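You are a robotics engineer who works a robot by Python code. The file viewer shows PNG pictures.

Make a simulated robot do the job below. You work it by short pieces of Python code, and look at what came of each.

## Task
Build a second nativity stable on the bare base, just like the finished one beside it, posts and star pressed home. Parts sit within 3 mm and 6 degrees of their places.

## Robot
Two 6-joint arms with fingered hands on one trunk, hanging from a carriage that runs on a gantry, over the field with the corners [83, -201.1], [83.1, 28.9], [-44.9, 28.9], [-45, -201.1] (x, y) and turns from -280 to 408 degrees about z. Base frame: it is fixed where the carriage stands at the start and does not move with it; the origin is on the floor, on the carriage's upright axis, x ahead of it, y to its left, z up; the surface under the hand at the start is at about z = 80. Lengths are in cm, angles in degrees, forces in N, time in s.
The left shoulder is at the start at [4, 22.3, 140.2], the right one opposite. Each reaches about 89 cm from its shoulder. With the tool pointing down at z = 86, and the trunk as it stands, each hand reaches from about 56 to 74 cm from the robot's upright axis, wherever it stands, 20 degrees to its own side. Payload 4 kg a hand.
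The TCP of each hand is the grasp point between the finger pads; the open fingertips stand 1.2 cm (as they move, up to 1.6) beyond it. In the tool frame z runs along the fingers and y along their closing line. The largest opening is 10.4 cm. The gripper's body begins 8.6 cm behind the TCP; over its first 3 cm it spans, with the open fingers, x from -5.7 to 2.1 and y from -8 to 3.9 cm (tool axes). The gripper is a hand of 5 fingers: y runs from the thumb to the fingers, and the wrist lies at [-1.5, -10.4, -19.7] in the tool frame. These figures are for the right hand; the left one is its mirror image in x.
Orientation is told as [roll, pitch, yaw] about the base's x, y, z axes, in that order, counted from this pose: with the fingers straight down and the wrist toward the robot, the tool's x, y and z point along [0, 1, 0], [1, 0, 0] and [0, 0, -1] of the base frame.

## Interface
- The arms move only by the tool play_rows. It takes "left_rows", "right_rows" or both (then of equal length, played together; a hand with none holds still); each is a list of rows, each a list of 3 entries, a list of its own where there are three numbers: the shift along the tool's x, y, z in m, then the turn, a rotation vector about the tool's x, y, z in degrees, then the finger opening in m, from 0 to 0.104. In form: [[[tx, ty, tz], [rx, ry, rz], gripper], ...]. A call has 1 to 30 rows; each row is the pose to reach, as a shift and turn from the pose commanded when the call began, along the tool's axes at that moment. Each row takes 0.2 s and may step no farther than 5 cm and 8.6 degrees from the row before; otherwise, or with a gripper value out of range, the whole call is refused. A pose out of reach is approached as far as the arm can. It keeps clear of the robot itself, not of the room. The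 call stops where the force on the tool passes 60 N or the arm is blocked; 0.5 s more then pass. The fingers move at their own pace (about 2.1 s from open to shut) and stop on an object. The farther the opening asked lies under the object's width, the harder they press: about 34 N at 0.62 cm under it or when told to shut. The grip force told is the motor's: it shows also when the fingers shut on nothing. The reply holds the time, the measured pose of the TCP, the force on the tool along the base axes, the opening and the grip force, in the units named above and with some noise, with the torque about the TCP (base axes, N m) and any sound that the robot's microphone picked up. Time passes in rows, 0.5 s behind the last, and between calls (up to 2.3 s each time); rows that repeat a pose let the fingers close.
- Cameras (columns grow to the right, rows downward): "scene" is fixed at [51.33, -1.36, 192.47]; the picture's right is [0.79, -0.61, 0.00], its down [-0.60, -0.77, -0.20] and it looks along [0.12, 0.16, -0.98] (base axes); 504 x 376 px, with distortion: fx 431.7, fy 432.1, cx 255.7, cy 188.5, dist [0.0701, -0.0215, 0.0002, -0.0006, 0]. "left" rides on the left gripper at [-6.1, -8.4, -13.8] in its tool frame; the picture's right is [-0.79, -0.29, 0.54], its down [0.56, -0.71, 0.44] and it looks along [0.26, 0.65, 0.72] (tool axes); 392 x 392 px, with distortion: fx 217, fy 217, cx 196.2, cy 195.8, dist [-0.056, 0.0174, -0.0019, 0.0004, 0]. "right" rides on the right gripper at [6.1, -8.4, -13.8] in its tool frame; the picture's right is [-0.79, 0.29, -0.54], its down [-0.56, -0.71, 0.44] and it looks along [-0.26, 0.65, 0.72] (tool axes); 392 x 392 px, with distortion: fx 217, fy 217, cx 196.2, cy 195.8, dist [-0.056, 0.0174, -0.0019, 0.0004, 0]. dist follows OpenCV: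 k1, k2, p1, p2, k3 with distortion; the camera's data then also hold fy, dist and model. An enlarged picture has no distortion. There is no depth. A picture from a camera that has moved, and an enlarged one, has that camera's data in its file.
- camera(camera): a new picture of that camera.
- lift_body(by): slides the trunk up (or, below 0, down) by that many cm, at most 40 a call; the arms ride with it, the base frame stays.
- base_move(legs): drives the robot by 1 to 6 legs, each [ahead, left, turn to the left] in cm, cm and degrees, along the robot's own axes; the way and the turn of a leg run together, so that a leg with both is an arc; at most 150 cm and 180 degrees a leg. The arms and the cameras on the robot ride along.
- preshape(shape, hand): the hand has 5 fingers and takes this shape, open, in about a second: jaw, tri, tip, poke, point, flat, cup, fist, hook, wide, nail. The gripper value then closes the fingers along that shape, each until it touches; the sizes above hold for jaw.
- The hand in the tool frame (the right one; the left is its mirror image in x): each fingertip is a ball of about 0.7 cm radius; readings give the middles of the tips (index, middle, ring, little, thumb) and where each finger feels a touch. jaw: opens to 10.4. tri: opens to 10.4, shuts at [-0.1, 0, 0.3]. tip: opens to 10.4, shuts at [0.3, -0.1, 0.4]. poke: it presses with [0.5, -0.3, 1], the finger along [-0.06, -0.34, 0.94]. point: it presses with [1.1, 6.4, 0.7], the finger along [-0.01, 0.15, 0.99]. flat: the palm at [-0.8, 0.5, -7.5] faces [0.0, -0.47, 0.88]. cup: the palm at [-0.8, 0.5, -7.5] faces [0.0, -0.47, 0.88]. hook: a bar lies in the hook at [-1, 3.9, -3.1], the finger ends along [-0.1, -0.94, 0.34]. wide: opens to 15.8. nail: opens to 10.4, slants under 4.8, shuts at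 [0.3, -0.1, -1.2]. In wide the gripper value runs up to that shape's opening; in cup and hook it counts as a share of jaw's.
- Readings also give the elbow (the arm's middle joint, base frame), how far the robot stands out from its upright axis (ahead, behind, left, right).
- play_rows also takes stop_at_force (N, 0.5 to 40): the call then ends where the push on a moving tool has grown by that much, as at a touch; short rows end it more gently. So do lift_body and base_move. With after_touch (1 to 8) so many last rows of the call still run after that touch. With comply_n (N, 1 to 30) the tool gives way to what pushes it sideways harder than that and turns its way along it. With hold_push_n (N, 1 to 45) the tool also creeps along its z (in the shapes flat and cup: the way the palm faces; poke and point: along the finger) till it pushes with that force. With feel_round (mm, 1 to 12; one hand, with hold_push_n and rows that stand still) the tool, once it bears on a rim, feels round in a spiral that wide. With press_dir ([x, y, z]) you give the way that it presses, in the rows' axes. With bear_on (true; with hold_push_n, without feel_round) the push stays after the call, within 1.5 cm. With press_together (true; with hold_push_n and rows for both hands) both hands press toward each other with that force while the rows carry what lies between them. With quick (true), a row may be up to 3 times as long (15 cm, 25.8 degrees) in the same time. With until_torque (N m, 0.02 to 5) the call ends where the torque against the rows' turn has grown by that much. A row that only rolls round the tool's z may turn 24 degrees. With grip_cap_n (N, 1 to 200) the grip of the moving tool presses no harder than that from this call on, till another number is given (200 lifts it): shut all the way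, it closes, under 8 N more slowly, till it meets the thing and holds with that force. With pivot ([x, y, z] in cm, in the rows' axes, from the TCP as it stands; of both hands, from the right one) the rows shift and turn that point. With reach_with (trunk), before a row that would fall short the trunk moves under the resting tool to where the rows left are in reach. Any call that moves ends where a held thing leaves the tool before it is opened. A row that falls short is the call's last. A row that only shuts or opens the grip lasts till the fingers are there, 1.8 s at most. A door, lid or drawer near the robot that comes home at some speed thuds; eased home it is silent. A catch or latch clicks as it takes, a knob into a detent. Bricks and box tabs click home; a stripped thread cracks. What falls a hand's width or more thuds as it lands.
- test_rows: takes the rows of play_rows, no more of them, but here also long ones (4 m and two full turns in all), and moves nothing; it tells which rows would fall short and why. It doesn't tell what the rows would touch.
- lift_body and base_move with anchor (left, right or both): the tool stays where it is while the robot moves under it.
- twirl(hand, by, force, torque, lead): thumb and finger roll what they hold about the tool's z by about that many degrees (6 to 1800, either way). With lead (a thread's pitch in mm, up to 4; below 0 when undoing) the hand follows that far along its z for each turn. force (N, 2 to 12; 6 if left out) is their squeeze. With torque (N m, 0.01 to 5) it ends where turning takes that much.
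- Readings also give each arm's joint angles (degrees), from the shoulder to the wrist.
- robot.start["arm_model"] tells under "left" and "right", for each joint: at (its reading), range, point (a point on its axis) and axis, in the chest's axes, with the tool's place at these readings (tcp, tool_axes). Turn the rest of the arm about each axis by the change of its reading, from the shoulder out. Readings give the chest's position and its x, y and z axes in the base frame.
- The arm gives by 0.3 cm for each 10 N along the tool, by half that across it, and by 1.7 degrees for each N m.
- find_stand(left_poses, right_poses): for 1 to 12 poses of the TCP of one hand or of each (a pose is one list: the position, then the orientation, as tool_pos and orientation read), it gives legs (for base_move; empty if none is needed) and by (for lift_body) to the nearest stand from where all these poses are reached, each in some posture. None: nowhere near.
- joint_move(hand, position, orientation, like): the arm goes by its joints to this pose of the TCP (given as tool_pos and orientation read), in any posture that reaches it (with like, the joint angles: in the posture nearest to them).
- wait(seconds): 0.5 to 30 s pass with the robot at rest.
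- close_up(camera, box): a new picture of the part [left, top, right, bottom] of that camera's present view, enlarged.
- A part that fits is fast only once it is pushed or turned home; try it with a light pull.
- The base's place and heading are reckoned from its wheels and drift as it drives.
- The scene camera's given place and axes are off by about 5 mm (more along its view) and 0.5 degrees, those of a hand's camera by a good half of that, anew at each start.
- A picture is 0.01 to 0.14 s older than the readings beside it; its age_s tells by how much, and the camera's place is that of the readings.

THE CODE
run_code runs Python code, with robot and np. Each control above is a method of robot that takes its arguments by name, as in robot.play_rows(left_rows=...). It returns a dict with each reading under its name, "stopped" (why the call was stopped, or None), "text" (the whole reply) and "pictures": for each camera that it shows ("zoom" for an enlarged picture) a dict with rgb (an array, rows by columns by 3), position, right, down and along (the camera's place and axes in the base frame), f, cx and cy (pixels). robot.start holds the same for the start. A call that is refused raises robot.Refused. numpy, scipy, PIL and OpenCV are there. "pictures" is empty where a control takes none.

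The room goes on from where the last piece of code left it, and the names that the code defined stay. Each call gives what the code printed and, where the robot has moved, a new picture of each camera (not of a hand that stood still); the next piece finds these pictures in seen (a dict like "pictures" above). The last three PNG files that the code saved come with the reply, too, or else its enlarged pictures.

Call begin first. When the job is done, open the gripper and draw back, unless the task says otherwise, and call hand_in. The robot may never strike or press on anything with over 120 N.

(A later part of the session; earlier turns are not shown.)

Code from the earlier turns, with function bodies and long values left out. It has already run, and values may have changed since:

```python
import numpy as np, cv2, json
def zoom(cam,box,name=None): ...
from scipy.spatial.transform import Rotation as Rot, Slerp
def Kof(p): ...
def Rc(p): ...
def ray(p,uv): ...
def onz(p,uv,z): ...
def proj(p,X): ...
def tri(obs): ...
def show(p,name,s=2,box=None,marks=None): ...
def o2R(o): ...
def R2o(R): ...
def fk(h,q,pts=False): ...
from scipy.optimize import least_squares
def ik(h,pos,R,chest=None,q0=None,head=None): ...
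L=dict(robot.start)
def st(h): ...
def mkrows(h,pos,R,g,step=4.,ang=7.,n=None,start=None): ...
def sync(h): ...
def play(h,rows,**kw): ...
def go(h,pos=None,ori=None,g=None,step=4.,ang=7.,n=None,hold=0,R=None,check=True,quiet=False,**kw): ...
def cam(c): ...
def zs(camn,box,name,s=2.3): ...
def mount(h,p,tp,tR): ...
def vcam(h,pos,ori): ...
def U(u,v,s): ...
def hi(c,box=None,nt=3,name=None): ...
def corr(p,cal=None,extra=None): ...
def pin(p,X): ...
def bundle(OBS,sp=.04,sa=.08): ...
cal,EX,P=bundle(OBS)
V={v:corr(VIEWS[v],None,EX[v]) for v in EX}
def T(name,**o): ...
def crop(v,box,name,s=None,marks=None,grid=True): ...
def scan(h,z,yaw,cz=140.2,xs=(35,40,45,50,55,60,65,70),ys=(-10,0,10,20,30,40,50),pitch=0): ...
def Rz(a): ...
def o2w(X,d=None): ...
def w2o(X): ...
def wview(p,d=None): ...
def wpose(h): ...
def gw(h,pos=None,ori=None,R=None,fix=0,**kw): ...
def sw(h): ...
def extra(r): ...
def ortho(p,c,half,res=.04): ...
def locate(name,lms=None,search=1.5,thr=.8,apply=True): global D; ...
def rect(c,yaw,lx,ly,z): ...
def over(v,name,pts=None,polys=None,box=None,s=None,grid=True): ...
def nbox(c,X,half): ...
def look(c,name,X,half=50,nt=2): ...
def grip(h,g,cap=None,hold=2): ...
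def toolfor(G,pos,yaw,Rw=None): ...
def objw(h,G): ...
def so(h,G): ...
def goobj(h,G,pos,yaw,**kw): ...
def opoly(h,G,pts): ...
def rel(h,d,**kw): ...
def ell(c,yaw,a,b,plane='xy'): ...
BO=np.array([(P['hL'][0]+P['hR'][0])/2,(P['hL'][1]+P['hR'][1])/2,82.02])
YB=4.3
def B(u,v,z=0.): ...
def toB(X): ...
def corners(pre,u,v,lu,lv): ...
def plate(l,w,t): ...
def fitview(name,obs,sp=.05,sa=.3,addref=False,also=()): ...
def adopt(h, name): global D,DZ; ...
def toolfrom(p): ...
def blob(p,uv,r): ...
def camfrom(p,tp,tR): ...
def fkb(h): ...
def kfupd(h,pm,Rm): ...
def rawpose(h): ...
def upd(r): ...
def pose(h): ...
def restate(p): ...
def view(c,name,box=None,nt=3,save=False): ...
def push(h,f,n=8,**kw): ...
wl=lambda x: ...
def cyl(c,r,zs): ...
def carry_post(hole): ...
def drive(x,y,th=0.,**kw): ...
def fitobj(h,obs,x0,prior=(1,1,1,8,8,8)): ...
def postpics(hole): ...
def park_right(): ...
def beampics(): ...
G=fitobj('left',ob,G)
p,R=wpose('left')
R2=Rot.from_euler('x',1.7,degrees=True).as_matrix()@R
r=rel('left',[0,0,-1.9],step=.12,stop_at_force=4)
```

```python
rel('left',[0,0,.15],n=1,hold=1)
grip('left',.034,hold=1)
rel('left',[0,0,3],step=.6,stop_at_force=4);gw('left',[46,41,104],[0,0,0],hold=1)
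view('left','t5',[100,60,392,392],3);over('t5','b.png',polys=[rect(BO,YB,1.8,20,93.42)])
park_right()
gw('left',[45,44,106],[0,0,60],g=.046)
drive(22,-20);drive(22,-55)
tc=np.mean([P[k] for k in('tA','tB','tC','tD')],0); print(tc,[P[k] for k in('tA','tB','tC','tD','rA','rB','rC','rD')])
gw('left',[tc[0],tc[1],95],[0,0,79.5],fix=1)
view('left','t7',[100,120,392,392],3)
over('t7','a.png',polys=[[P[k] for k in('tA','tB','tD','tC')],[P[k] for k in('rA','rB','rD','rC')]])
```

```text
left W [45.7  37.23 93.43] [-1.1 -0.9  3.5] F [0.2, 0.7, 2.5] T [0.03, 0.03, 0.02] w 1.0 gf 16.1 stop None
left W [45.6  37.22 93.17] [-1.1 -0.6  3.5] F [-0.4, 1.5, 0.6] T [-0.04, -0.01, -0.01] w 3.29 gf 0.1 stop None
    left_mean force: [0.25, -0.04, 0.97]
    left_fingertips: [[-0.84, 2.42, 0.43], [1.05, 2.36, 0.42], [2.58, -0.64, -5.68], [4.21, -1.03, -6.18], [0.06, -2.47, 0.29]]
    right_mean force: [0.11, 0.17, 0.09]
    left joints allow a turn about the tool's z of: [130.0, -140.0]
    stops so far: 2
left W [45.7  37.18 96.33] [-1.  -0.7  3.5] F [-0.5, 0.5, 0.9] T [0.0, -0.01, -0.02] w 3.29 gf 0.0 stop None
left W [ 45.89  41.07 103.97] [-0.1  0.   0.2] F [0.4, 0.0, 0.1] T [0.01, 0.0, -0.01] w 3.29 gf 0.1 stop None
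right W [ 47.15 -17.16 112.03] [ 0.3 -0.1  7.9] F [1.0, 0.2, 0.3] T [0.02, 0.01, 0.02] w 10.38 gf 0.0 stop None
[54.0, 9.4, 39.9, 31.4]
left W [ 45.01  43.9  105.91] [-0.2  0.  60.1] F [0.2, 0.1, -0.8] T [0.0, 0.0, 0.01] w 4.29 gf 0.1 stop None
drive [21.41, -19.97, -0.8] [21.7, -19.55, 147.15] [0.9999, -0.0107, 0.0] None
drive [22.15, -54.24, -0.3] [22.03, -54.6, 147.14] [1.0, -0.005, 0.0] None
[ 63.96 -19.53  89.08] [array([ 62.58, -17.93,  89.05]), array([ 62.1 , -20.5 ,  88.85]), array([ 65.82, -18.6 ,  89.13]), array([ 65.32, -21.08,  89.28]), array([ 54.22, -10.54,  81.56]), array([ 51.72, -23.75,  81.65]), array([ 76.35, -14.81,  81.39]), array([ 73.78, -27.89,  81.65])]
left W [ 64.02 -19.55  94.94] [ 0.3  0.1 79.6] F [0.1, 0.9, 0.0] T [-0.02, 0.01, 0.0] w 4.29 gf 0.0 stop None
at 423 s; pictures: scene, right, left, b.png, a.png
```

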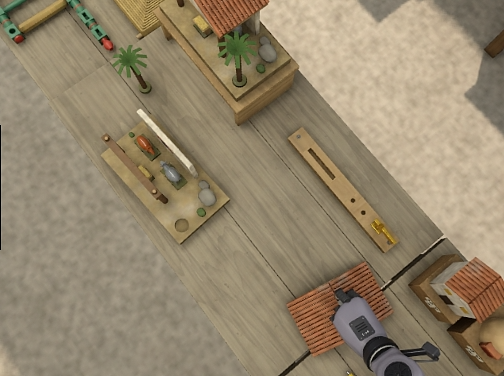

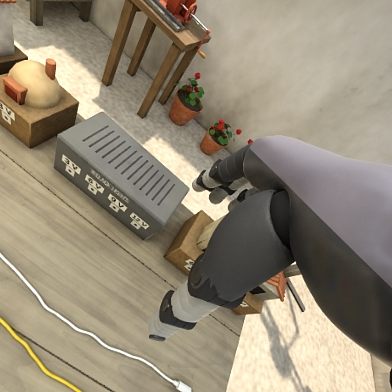

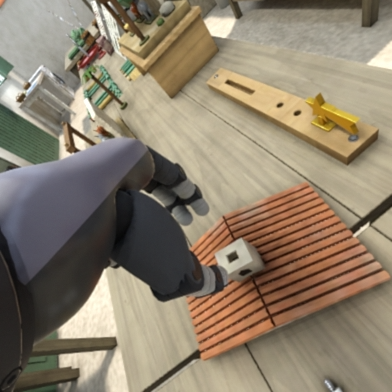

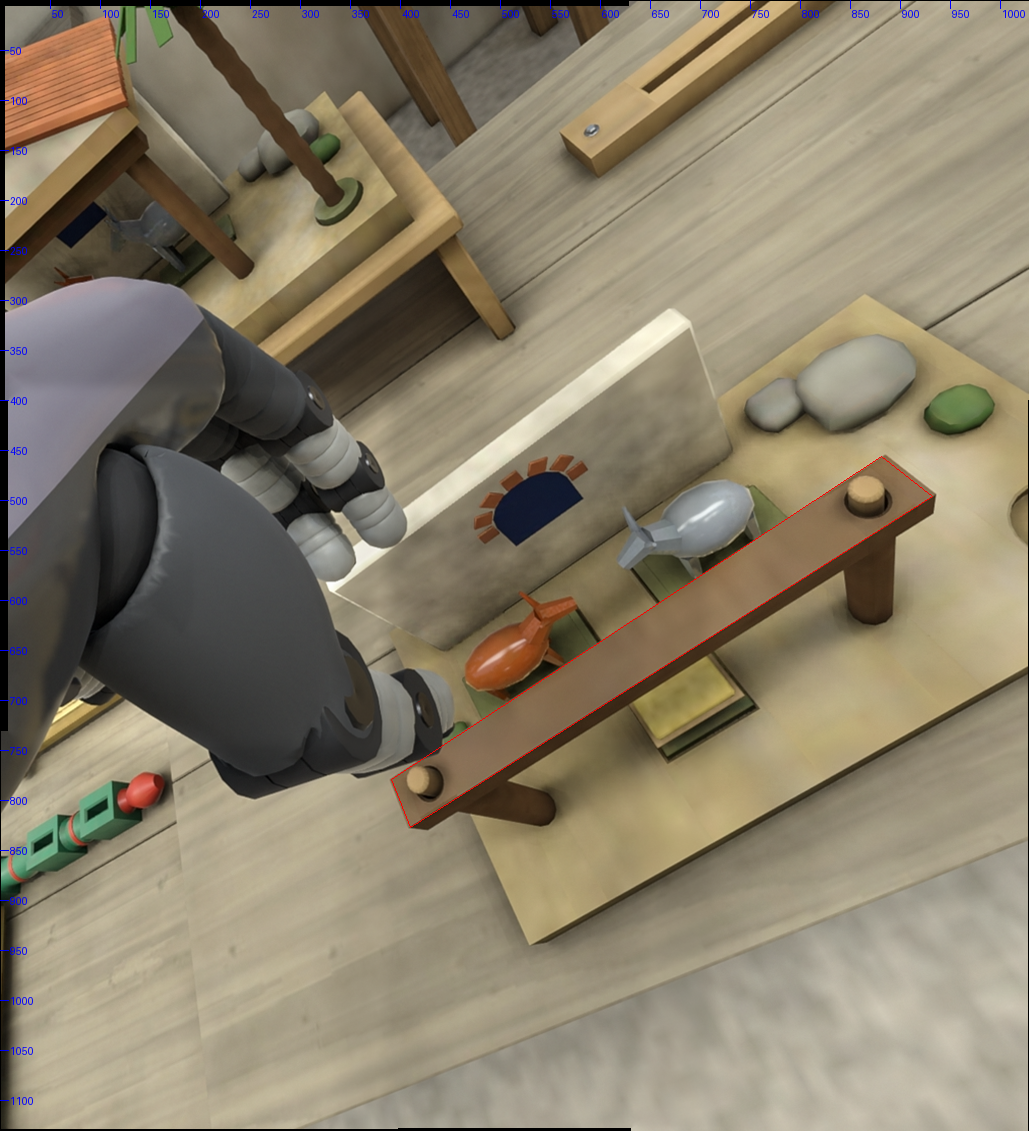

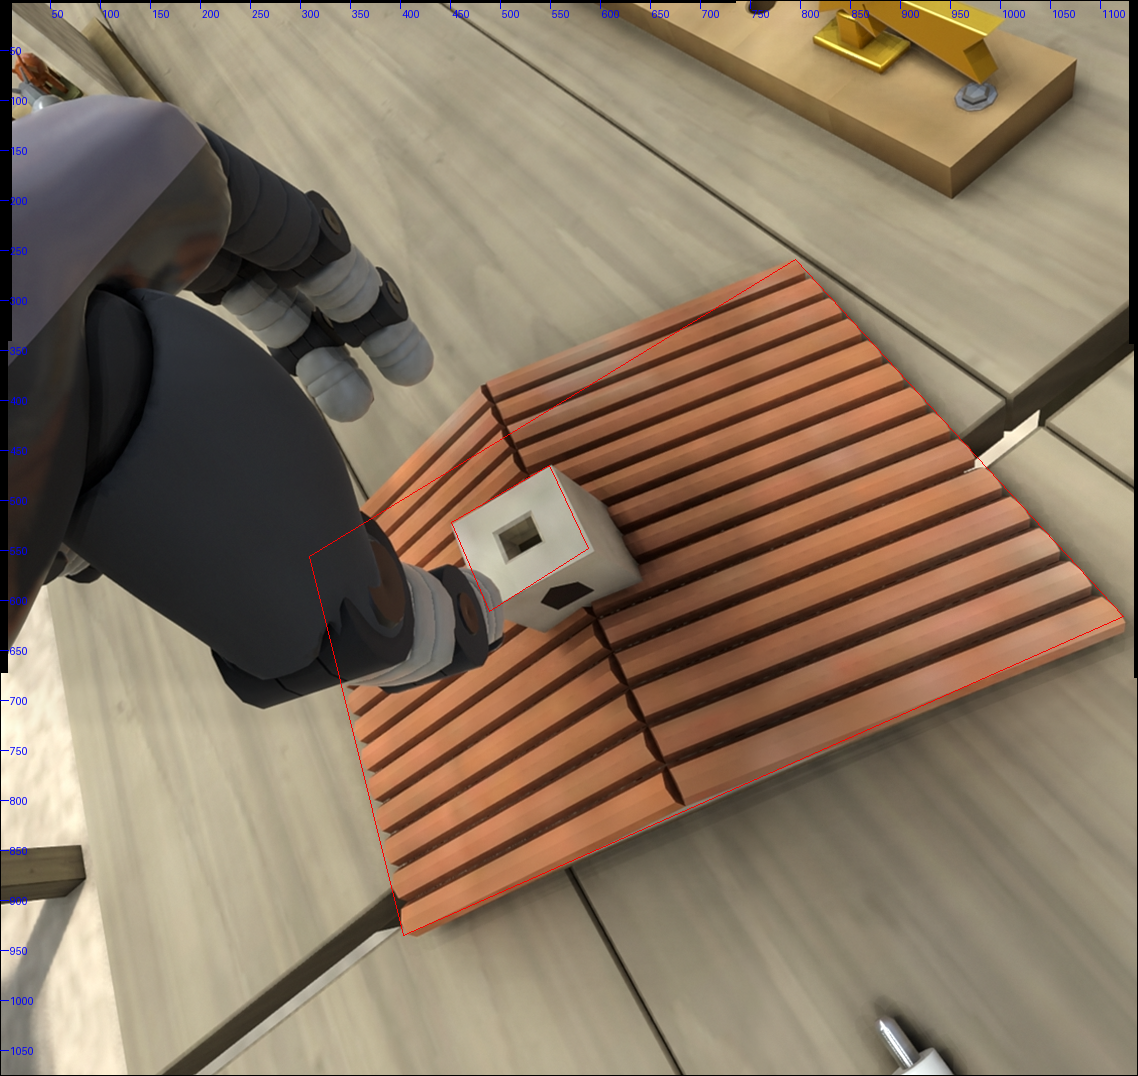

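```python
gw('left',[64.1,-19.42,90.8],[0,0,79.5],step=1.5,fix=1)
r=gw('left',[64.1,-19.42,87.7],[0,0,79.5],step=.4,stop_at_force=3,fix=1)
grip('left',0.0,30,hold=3)
r=rel('left',[0,0,2.5],step=.3,hold=3);extra(r)
view('left','t7',[60,120,392,392],3)
tp,tR=wpose('left');dz=np.array([0,0,tp[2]-87.7])
over('t7','a.png',polys=[[P[k]+dz for k in('tA','tB','tD','tC')],[P[k]+dz for k in('rA','rB','rD','rC')]])
```

```text
left W [ 64.11 -19.54  90.82] [-0.4 -0.  79.5] F [0.5, -0.2, -0.1] T [-0.02, -0.01, 0.01] w 4.29 gf 0.1 stop None
left W [ 64.02 -19.4   87.76] [ 0.1 -0.  79.3] F [-0.6, 0.2, -0.7] T [-0.01, 0.02, 0.0] w 4.29 gf 0.0 stop None
left W [ 64.03 -19.35  87.77] [ 0.1 -0.1 79.3] F [1.2, 1.3, 0.2] T [0.05, -0.04, 0.04] w 1.57 gf 30.3 stop None
    left_mean force: [0.12, 0.64, 0.09]
    left_fingertips: [[-0.63, 1.51, 0.46], [1.03, 1.47, 0.33], [2.67, -0.64, -6.01], [4.16, -0.97, -6.52], [0.11, -2.0, 0.28]]
    left_touch: [[-0.67, 1.12, 0.48], [0.99, 1.1, 0.42], -, -, [0.02, -1.53, 0.27]]
    right_mean force: [-0.02, -0.05, -0.02]
    left joints allow a turn about the tool's z of: [240.0, -90.0]
    stops so far: 2
left W [ 64.   -19.35  90.11] [ 0.1  0.  79.3] F [-1.1, -0.6, -5.1] T [-0.02, 0.02, 0.02] w 1.44 gf 29.8 stop None
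    left_mean force: [0.14, -0.13, -4.43]
    left_fingertips: [[-0.78, 1.42, 0.45], [1.03, 1.47, 0.33], [2.64, -0.46, -6.65], [4.28, -0.71, -7.14], [0.11, -2.0, 0.28]]
    left_touch: [[-0.77, 1.06, 0.47], [1.03, 1.09, 0.47], -, -, [0.12, -1.48, 0.27]]
    right_mean force: [0.02, 0.14, 0.13]
    left joints allow a turn about the tool's z of: [230.0, -90.0]
    stops so far: 2
at 432 s; pictures: scene, left, a.png
```

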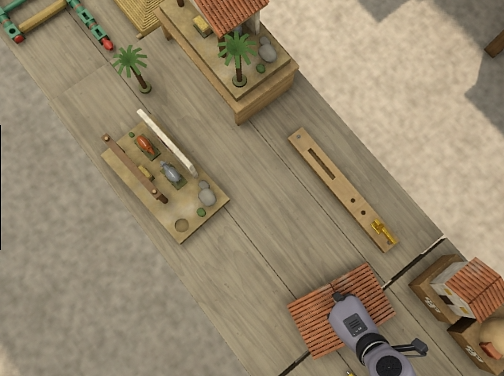

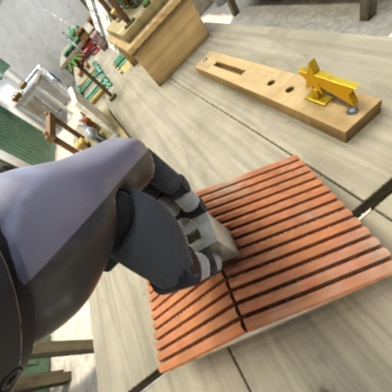

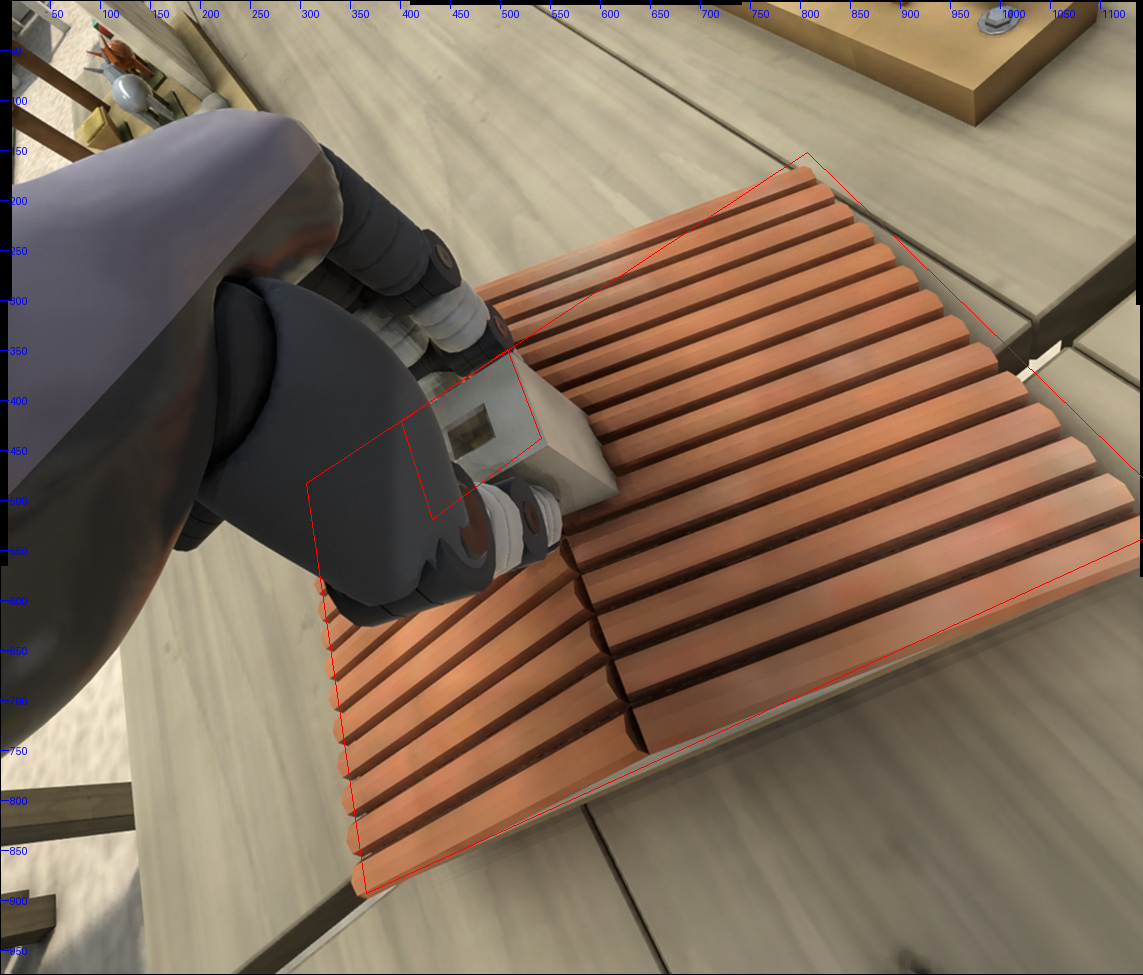

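```python
gw('left',[63,-17,100],[0,0,79.5],step=1.2)
gw('left',[62,-15,106],[0,0,79.5],step=1.2)
gw('left',[66,-20,108],[0,0,4.3],step=1.2,ang=3.5)
print(L['left_fingertips'],L['left_touch'])
drive(20,-20);drive(6,-20)
gw('left',[54,10,120],[0,0,4.3],step=1.2,hold=2)
gw('right',[52,-28,96],[0,-50,70],hold=1)
print(L['left_fingertips'],L['left_touch'],L['stands out'])
look('right','t8',[54,10,113],65,3);over('t8','b.png')
view('left','t7',[100,120,392,392],3);over('t7','a.png')
```

```text
left W [ 63.06 -17.11 100.1 ] [ 0.1  0.1 79.8] F [0.0, 0.6, -4.1] T [0.0, 0.03, -0.02] w 1.44 gf 29.5 stop None
left W [ 61.86 -15.08 105.98] [-0.1 -0.2 79.4] F [0.7, 0.2, -4.6] T [-0.04, -0.01, 0.0] w 1.44 gf 30.1 stop None
left W [ 66.04 -19.8  108.03] [0.2 0.  4.5] F [0.3, -0.6, -4.3] T [-0.03, 0.0, 0.0] w 1.44 gf 30.0 stop None
[[-0.7, 1.63, 0.49], [1.03, 1.47, 0.33], [2.64, -0.46, -6.65], [4.28, -0.71, -7.14], [-0.06, -2.04, 0.35]] [[-0.67, 1.09, 0.46], [1.03, 1.09, 0.39], None, None, [0.02, -1.44, 0.34]]
drive [20.04, -21.14, -0.9] [20.24, -20.61, 147.06] [0.9999, -0.0142, -0.0002] None
drive [6.09, -20.01, -0.5] [6.38, -20.06, 147.11] [1.0, -0.0027, -0.0001] None
left W [ 53.87   9.87 120.04] [ 0.  -0.   4.2] F [0.5, -0.6, -4.5] T [0.02, 0.02, 0.0] w 1.4 gf 30.2 stop None
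right W [ 51.87 -27.84  95.86] [ -0.2 -49.7  70. ] F [-0.2, 0.8, 0.4] T [-0.03, -0.01, 0.02] w 10.38 gf 0.1 stop None
[[-0.76, 1.44, 0.49], [1.03, 1.47, 0.33], [2.64, -0.46, -6.65], [4.28, -0.71, -7.14], [0.03, -1.95, 0.28]] [[-0.73, 1.07, 0.5], [0.95, 1.14, 0.41], None, None, [0.04, -1.49, 0.27]] [52.9, 9.4, 36.4, 33.4]
at 451 s; pictures: scene, right, left, b.png, a.png
```

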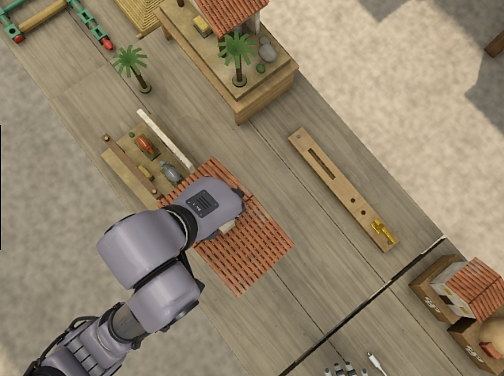

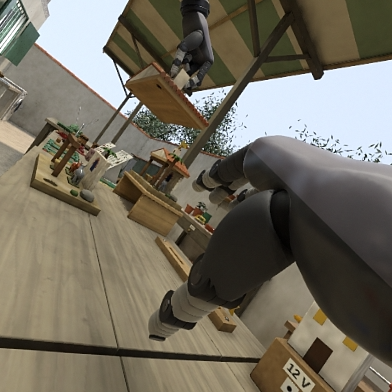

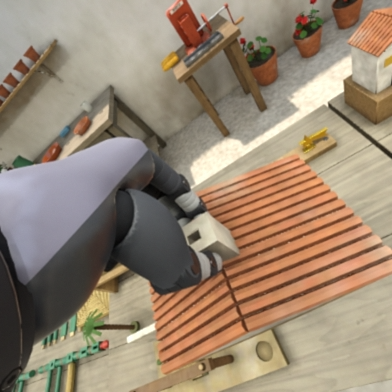

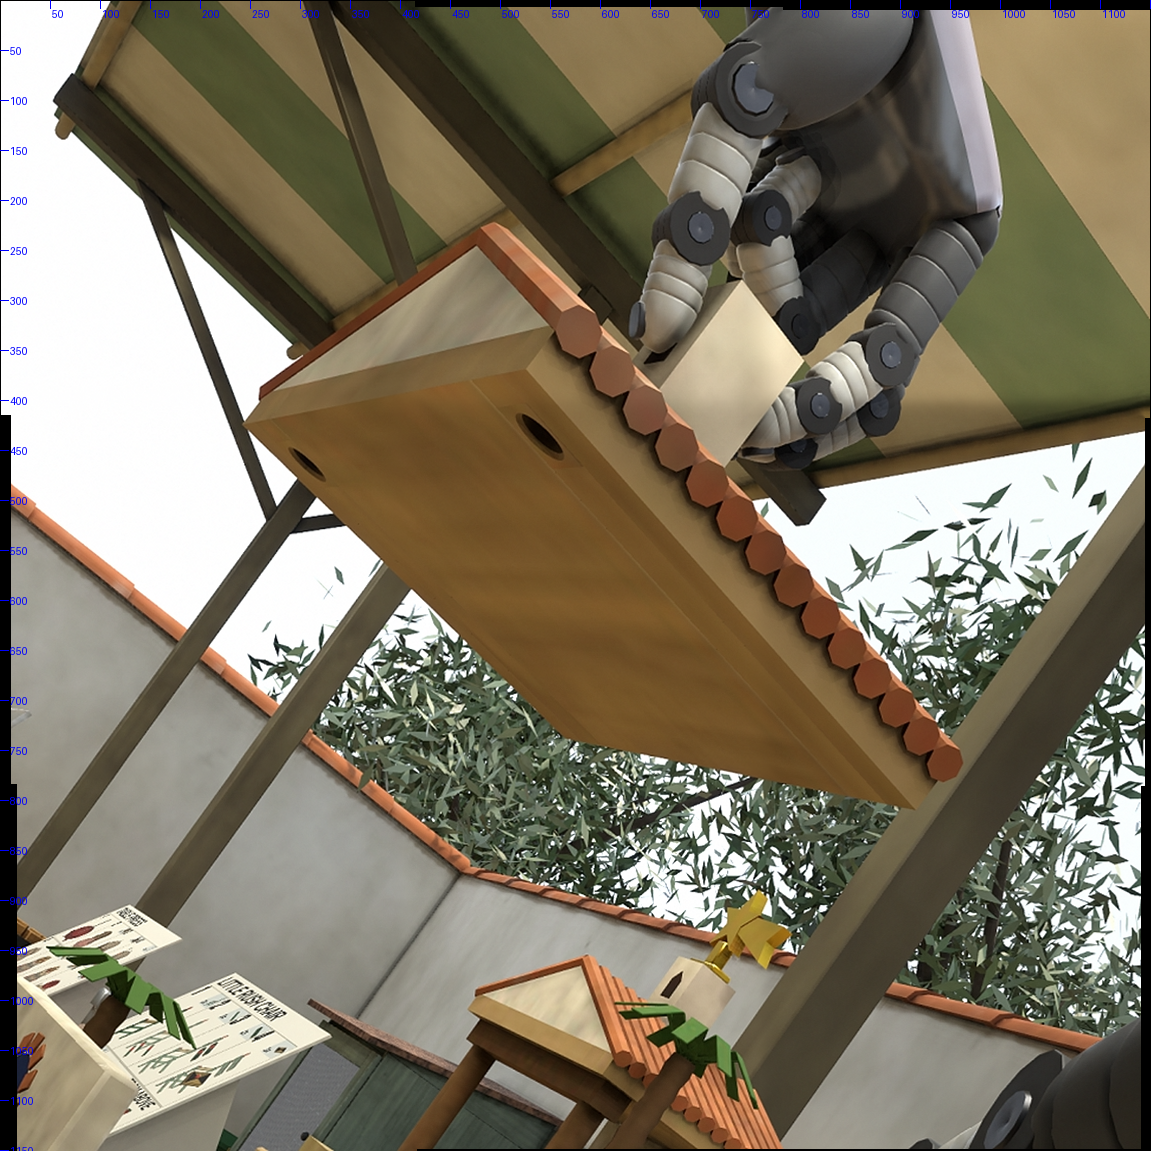

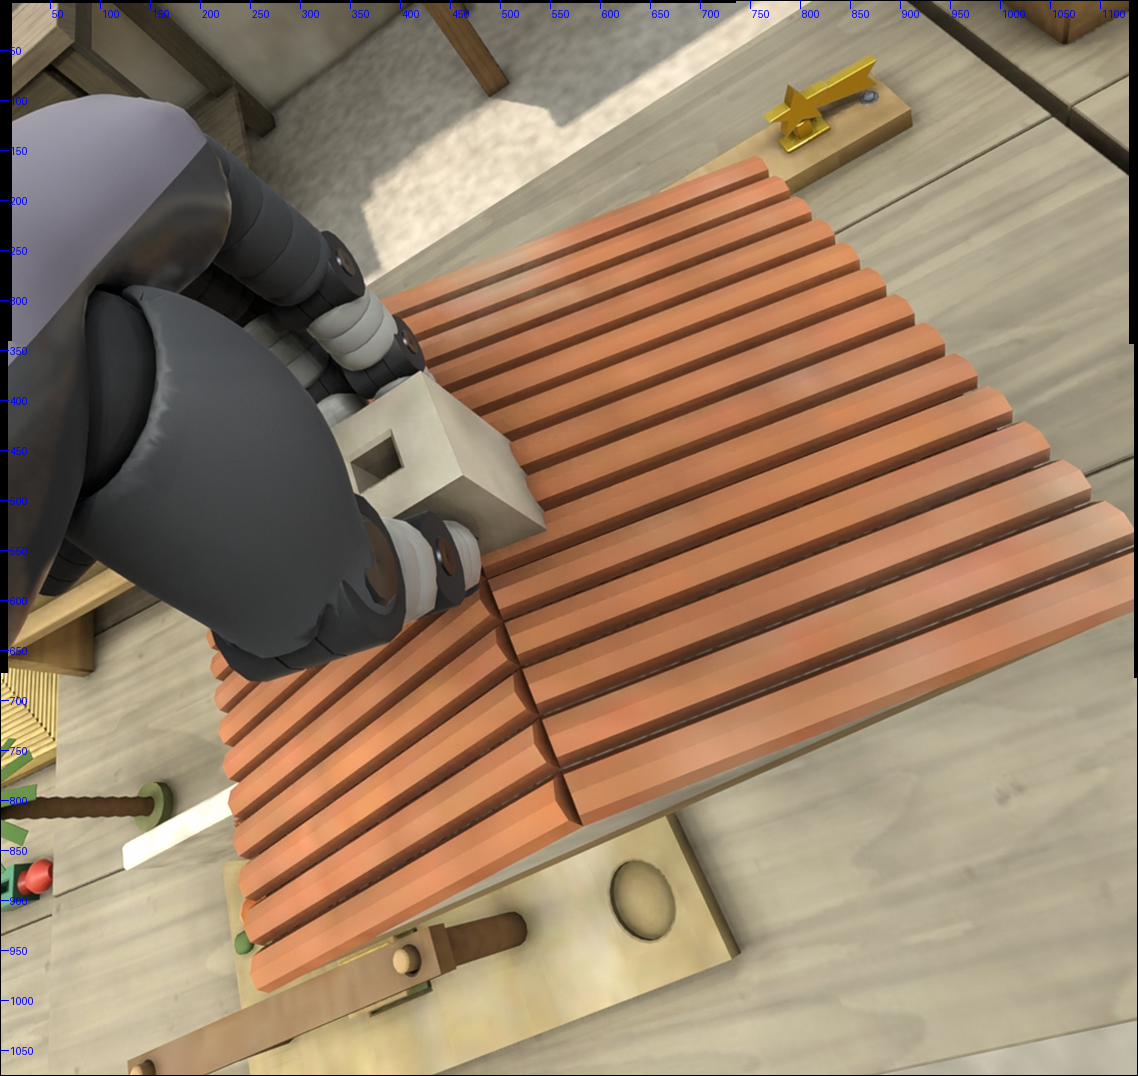

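```python
VR1,VL1=V['t8'],V['t7']
def rm(d):
    uf,ub,w=d[:3]
    return dict(FL=[uf,w,0],FR=[uf,-w,0],BR=[ub,-w,0],BL=[ub,w,0],HL=[0,8.59,0],HR=[0,-8.59,0],TFR=[d[3]-1.3,-1.7,d[4]],TBR=[d[3]+1.3,-1.7,d[4]],TFL=[d[3]-1.3,1.7,d[4]],TBL=[d[3]+1.3,1.7,d[4]])
o8=dict(FL=(243,424),FR=(526,368),BR=(918,810),BL=(565,738),HR=(539,436),HL=(307,464),TFR=(742,281),TBR=(808,360))
o7=dict(TBR=(421,371),TFR=(463,476))
def f(x):
    m=rm(x[6:]);R=Rot.from_euler('xyz',x[3:6],degrees=True).as_matrix()
    r=[pin(VR1,np.array(m[k])@R.T+x[:3])[0]-uv for k,uv in o8.items()]
    r+=[(pin(VL1,np.array(m[k])@R.T+x[:3])[0]-uv)/10 for k,uv in o7.items()]
    return np.concatenate(r)
s=least_squares(f,[49,9.5,112.3,0,0,4.3,-1.4,11.6,10.9,5,9.1]);print(s.x,f(s.x).round(1),np.sqrt(np.diag(np.linalg.inv(s.jac.T@s.jac))))
RD=s.x[6:];RM=rm(RD)
tp,tR=wpose('left');Rr=Rot.from_euler('xyz',s.x[3:6],degrees=True).as_matrix()
G=(tR.T@(s.x[:3]-tp),tR.T@Rr);print(G[0])
for nm,o in dict(TFR=[(VR1,(742,281)),(VL1,(463,476))],TBR=[(VR1,(808,360)),(VL1,(421,371))]).items():
    X,e=tri(o);print(nm,(X-s.x[:3])@Rr,e)
```

```text
[ 48.54   9.65 112.21   0.54   1.1    3.92  -1.58  11.77  10.85   4.85
   9.18] [-0.9  0.4  0.2  0.2 -0.2 -0.1  0.6 -0.2 -0.2 -0.1  0.5 -0.2  1.6 -1.5
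 -1.6  1.6  0.   0.   0.1  0. ] [0.02 0.11 0.03 0.08 0.11 0.08 0.02 0.04 0.05 0.03 0.03]
[ 0.2  -5.27  7.74]
TFR [ 3.57 -1.67  9.14] [0.02, 0.02]
TBR [ 6.14 -1.72  9.22] [0.01, 0.01]
at 451 s; pictures: none, as the robot has not moved
```

```python
goobj('left',G,[44,8,100],YB,step=1.2)
gw('right',[52,-35,96],[0,-45,80])
drive(2,8)
goobj('left',G,[BO[0],BO[1],100],YB,step=1.2,fix=1)
goobj('left',G,[BO[0],BO[1],95.8],YB,step=.6,stop_at_force=4,hold=1,fix=1)
def roofpics():
    view('left','t7',[130,120,392,392],3);look('right','t8',[50,33,93],50,3)
    pl=[opoly('left',G,[RM[k] for k in('FL','FR','BR','BL')]),opoly('left',G,[RM[k] for k in('TFL','TFR','TBR','TBL')]),rect(BO,YB,1.8,20,93.42)]
    pts=[P[k] for k in('bFL','bFR','bBR','pr','pL','pR','hL','hR')]
    over('t7','a.png',polys=pl,pts=pts);over('t8','b.png',polys=pl,pts=pts)
roofpics()
```

```text
left W [ 49.05   8.5  107.82] [-0.7 -1.2  4.8] F [-1.2, -0.8, -5.1] T [0.01, 0.03, -0.01] w 1.4 gf 29.7 stop None
  obj [43.95  8.17 99.97] [-0.1 -0.1  4.5]
right W [ 52.06 -34.99  95.94] [  0.1 -45.3  80.1] F [0.2, 0.4, 0.0] T [0.05, -0.01, 0.04] w 10.38 gf 0.1 stop None
drive [2.03, 8.08, 0.3] [1.74, 8.43, 147.16] [1.0, 0.0039, -0.0003] None
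left W [ 50.69  37.56 107.94] [-0.7 -1.   4.6] F [-0.7, -0.1, -4.3] T [0.02, -0.01, 0.01] w 1.41 gf 29.6 stop None
  obj [ 45.56  37.24 100.11] [-0.2  0.2  4.3]
left W [ 50.64  37.75 103.72] [-0.3 -1.3  4.6] F [-0.3, 0.1, -4.2] T [-0.02, -0.02, 0.0] w 1.41 gf 30.0 stop None
  obj [45.54 37.5  95.86] [ 0.3 -0.2  4.3]
at 463 s; pictures: scene, right, left, a.png, b.png
```

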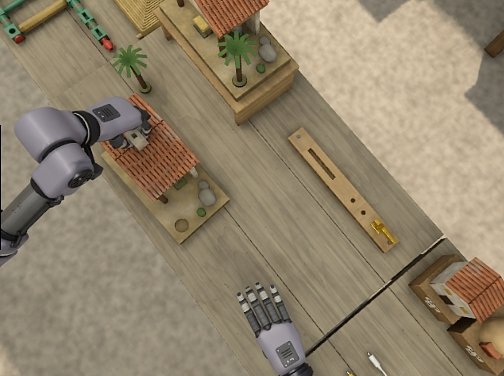

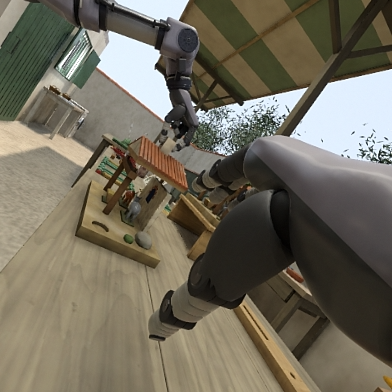

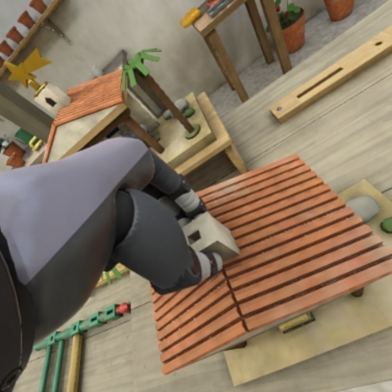

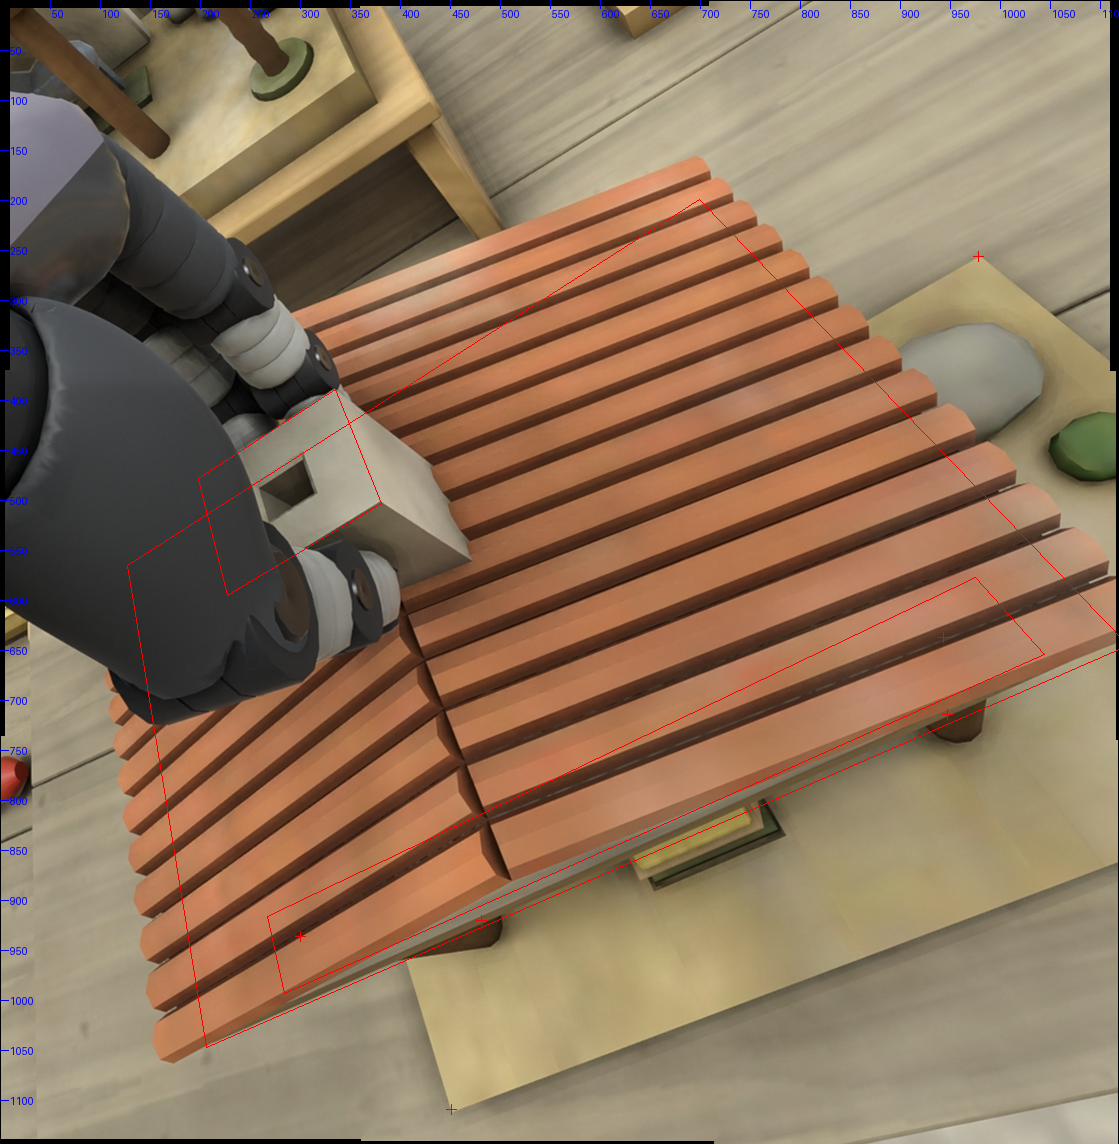

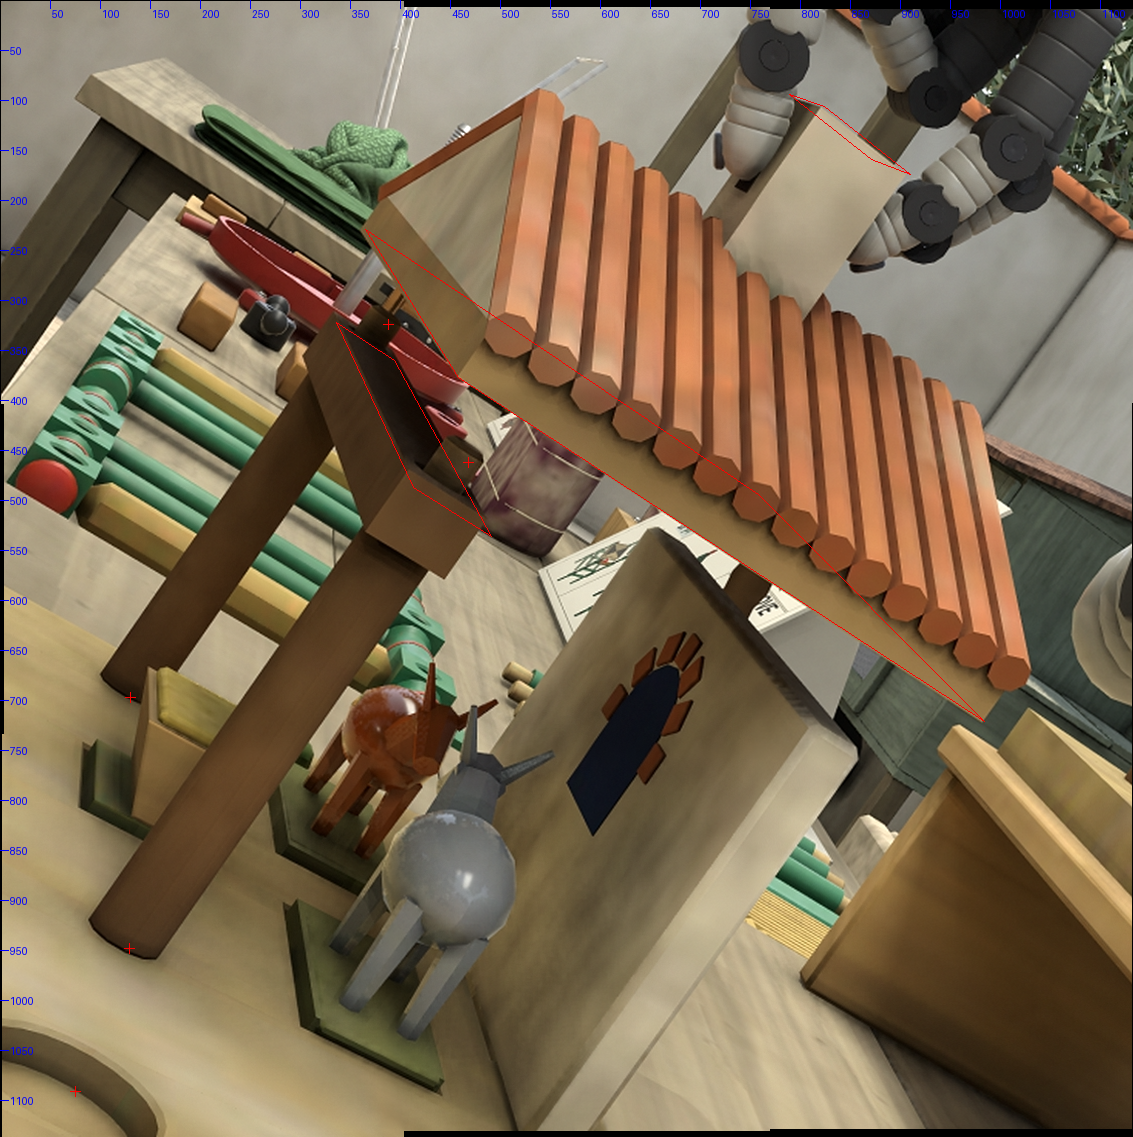

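```python
for n,(u,v,z) in dict(eRTF=(-.9,-10,11.4),eRTB=(.9,-10,11.4),eRBF=(-.9,-10,10),eRBB=(.9,-10,10),eLTF=(-.9,10,11.4),eLBF=(-.9,10,10)).items(): P[n]=B(u,v,z)
fitview('t8',dict(eRTF=(411,482),eRTB=(488,532),eRBF=(365,531),eRBB=(444,579),eLTF=(334,318),eLBF=(301,362),DFR=(300,1027),DBR=(441,1095),DFL=(283,903),MFR=(79,807),OFR=(273,851)),sp=.1)
fitview('t7',dict(bFL=(451,1110),bBR=(977,256),MFR=(787,836),MFL=(655,891)),sp=.08,sa=.15,also=['t8']);adopt('left','t7')
ob=[('t8',RM['FL'],(364,229)),('t8',RM['FR'],(457,377)),('t8',RM['BR'],(983,722)),('t8',RM['TFR'],(818,106)),('t8',RM['TBR'],(906,171)),
('t7',RM['TFR'],(381,502)),('t7',RM['TBR'],(335,389)),('t7',[RM['FL'],RM['FR']],(410,956)),('t7',[RM['FL'],RM['FR']],(985,700))]
G=fitobj('left',ob,G);print(BO)
goobj('left',G,[BO[0],BO[1],95.0],YB,step=.3,ang=1,hold=1,fix=2)
goobj('left',G,[BO[0],BO[1],94.55],YB,step=.15,ang=1,hold=1,stop_at_force=3)
roofpics()
```

```text
fitview t8 [ 0.03 -0.29 -0.04 -0.01  0.09 -0.1 ] rms 2.7
fitview t7 [-0.    0.01  0.    0.02  0.01  0.05] rms 0.8
adopt [0.   0.01 0.  ]
fit res(cm) [-0.05 -0.01 -0.    0.   -0.03 -0.11  0.04 -0.02 -0.02  0.02  0.02 -0.
  0.   -0.01  0.04  0.  ] sd [0.03 0.02 0.02 0.12 0.14 0.11]
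in tool [ 0.18 -5.18  7.81] world [45.64 37.48 95.77] [ 0.21 -0.53  4.4 ]
[45.51 37.42 82.02]
left W [ 50.56  37.75 102.89] [-0.3 -0.6  4.6] F [-0.3, 0.1, -4.2] T [-0.01, 0.0, 0.01] w 1.41 gf 30.0 stop None
  obj [45.46 37.48 95.02] [0.2 0.2 4.4]
left W [ 50.52  37.74 102.45] [-0.6 -0.7  4.3] F [-0.4, -0.1, -3.9] T [0.0, -0.03, 0.01] w 1.41 gf 29.9 stop None
  obj [45.44 37.46 94.58] [-0.1  0.   4.1]
at 466 s; pictures: scene, left, a.png, b.png
```

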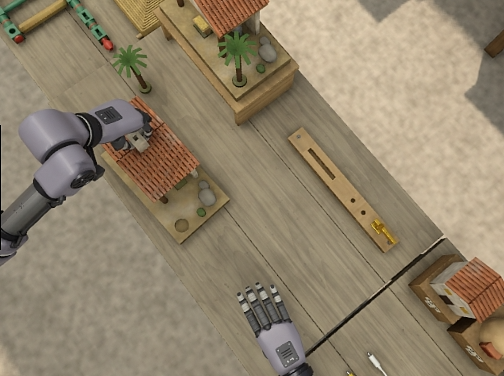

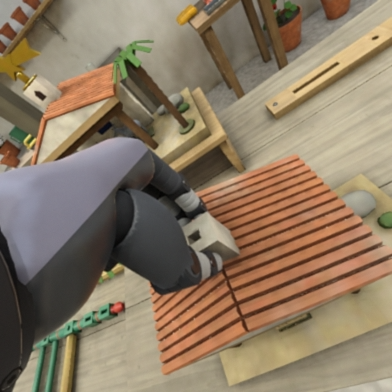

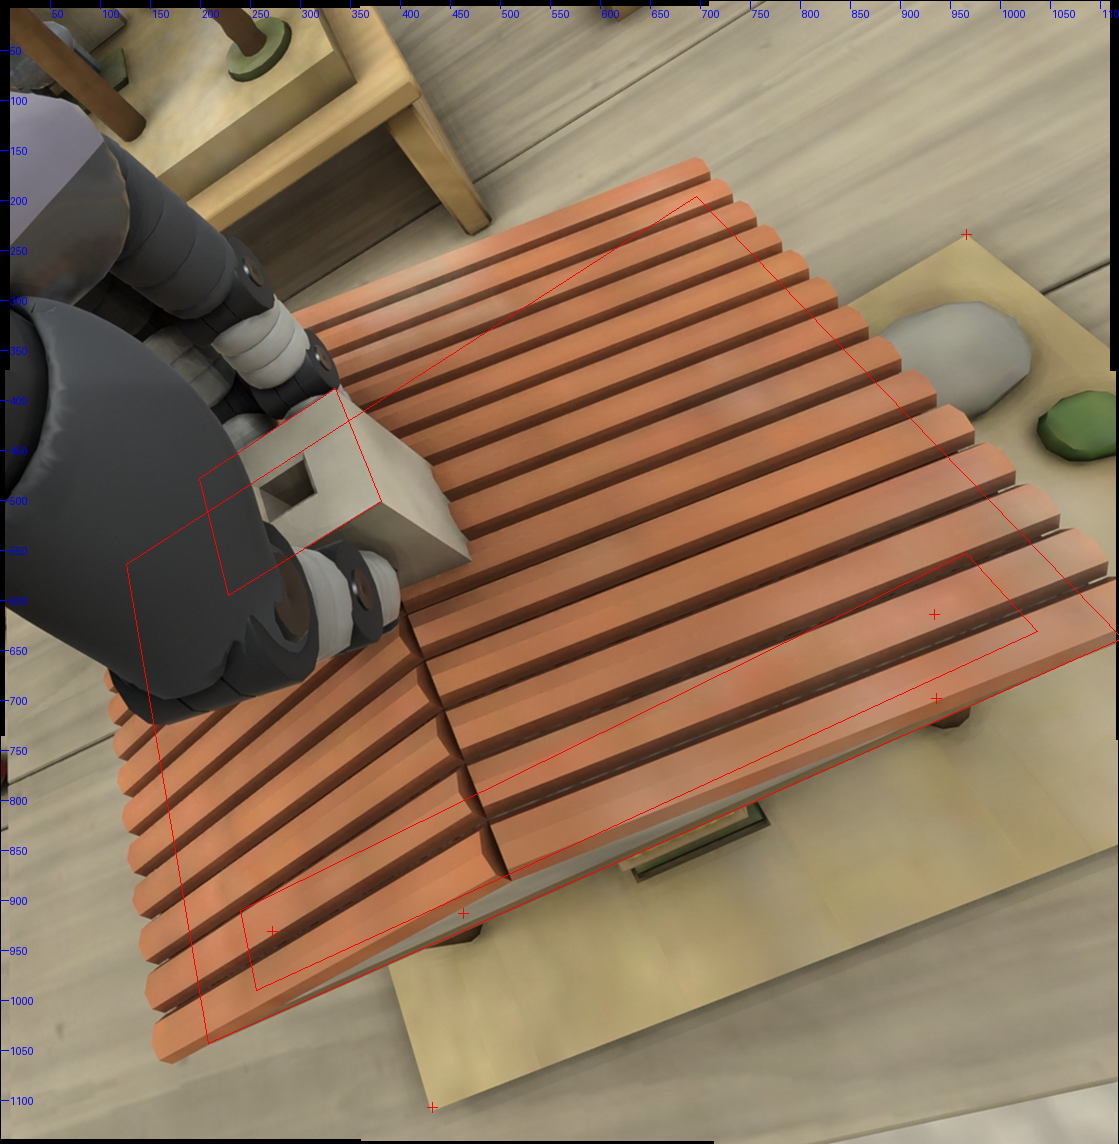

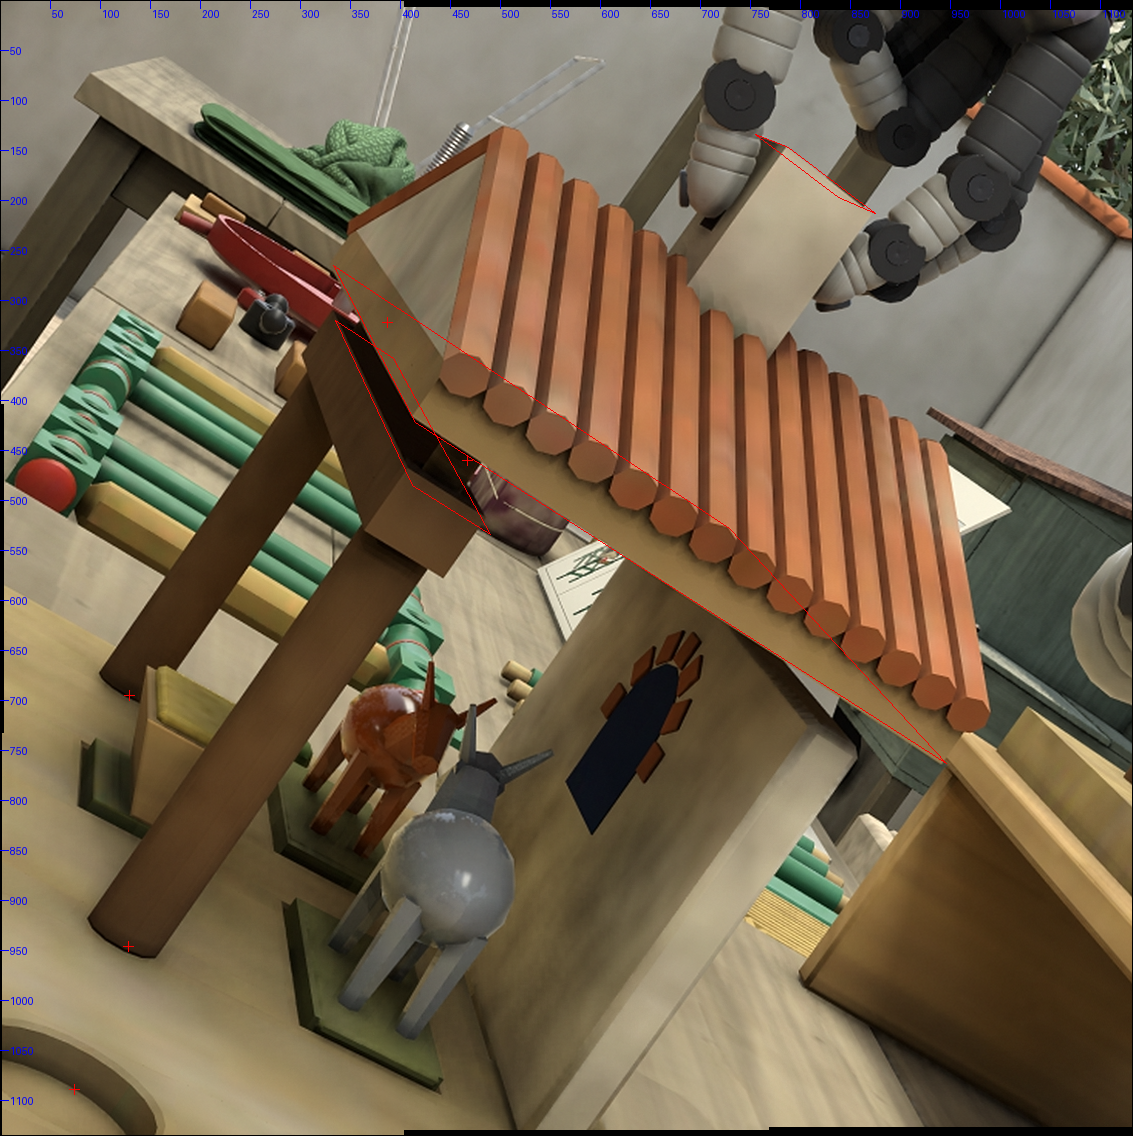

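```python
goobj('left',G,[BO[0],BO[1],94.5],4.4,n=2,hold=1)
r=goobj('left',G,[BO[0],BO[1],93.2],4.4,step=.08,stop_at_force=3);extra(r)
r=upd(robot.wait(seconds=.6));print(L['left_mean force'],L['left_torque'])
roofpics()
```

```text
left W [ 50.62  37.69 102.3 ] [-0.6 -0.7  4.2] F [0.4, 0.2, -3.9] T [0.03, 0.02, -0.03] w 1.41 gf 30.0 stop None
  obj [45.55 37.41 94.42] [-0.1  0.   4. ]
left W [ 50.6   37.69 101.62] [-0.7 -0.8  4.8] F [-0.4, 0.0, -3.9] T [0.03, -0.02, -0.01] w 1.01 gf 29.2 stop stopped in row 12 (left hand): the force on the tool changed by as much as was asked; the commanded pose now lies on the row's line, as far along as the tool got
  obj [45.53 37.35 93.74] [-0.2 -0.   4.6]
    left_fingertips: [[-0.79, 1.22, 0.51], [0.98, 1.32, 0.36], [2.64, -0.46, -6.65], [4.28, -0.71, -7.14], [0.04, -1.87, 0.29]]
    left_touch: [[-0.66, 0.92, 0.45], [1.06, 1.04, 0.41], -, -, [0.06, -1.6, 0.35]]
    left joints allow a turn about the tool's z of: [110.0, -50.0]
    stops so far: 2
    stopped in row 12 (left hand): the force on the tool changed by as much as was asked; the commanded pose now lies on the row's line, as far along as the tool got
[-0.12, -0.38, -3.37] [0.03, -0.05, 0.02]
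at 471 s; pictures: scene, left, a.png, b.png
```

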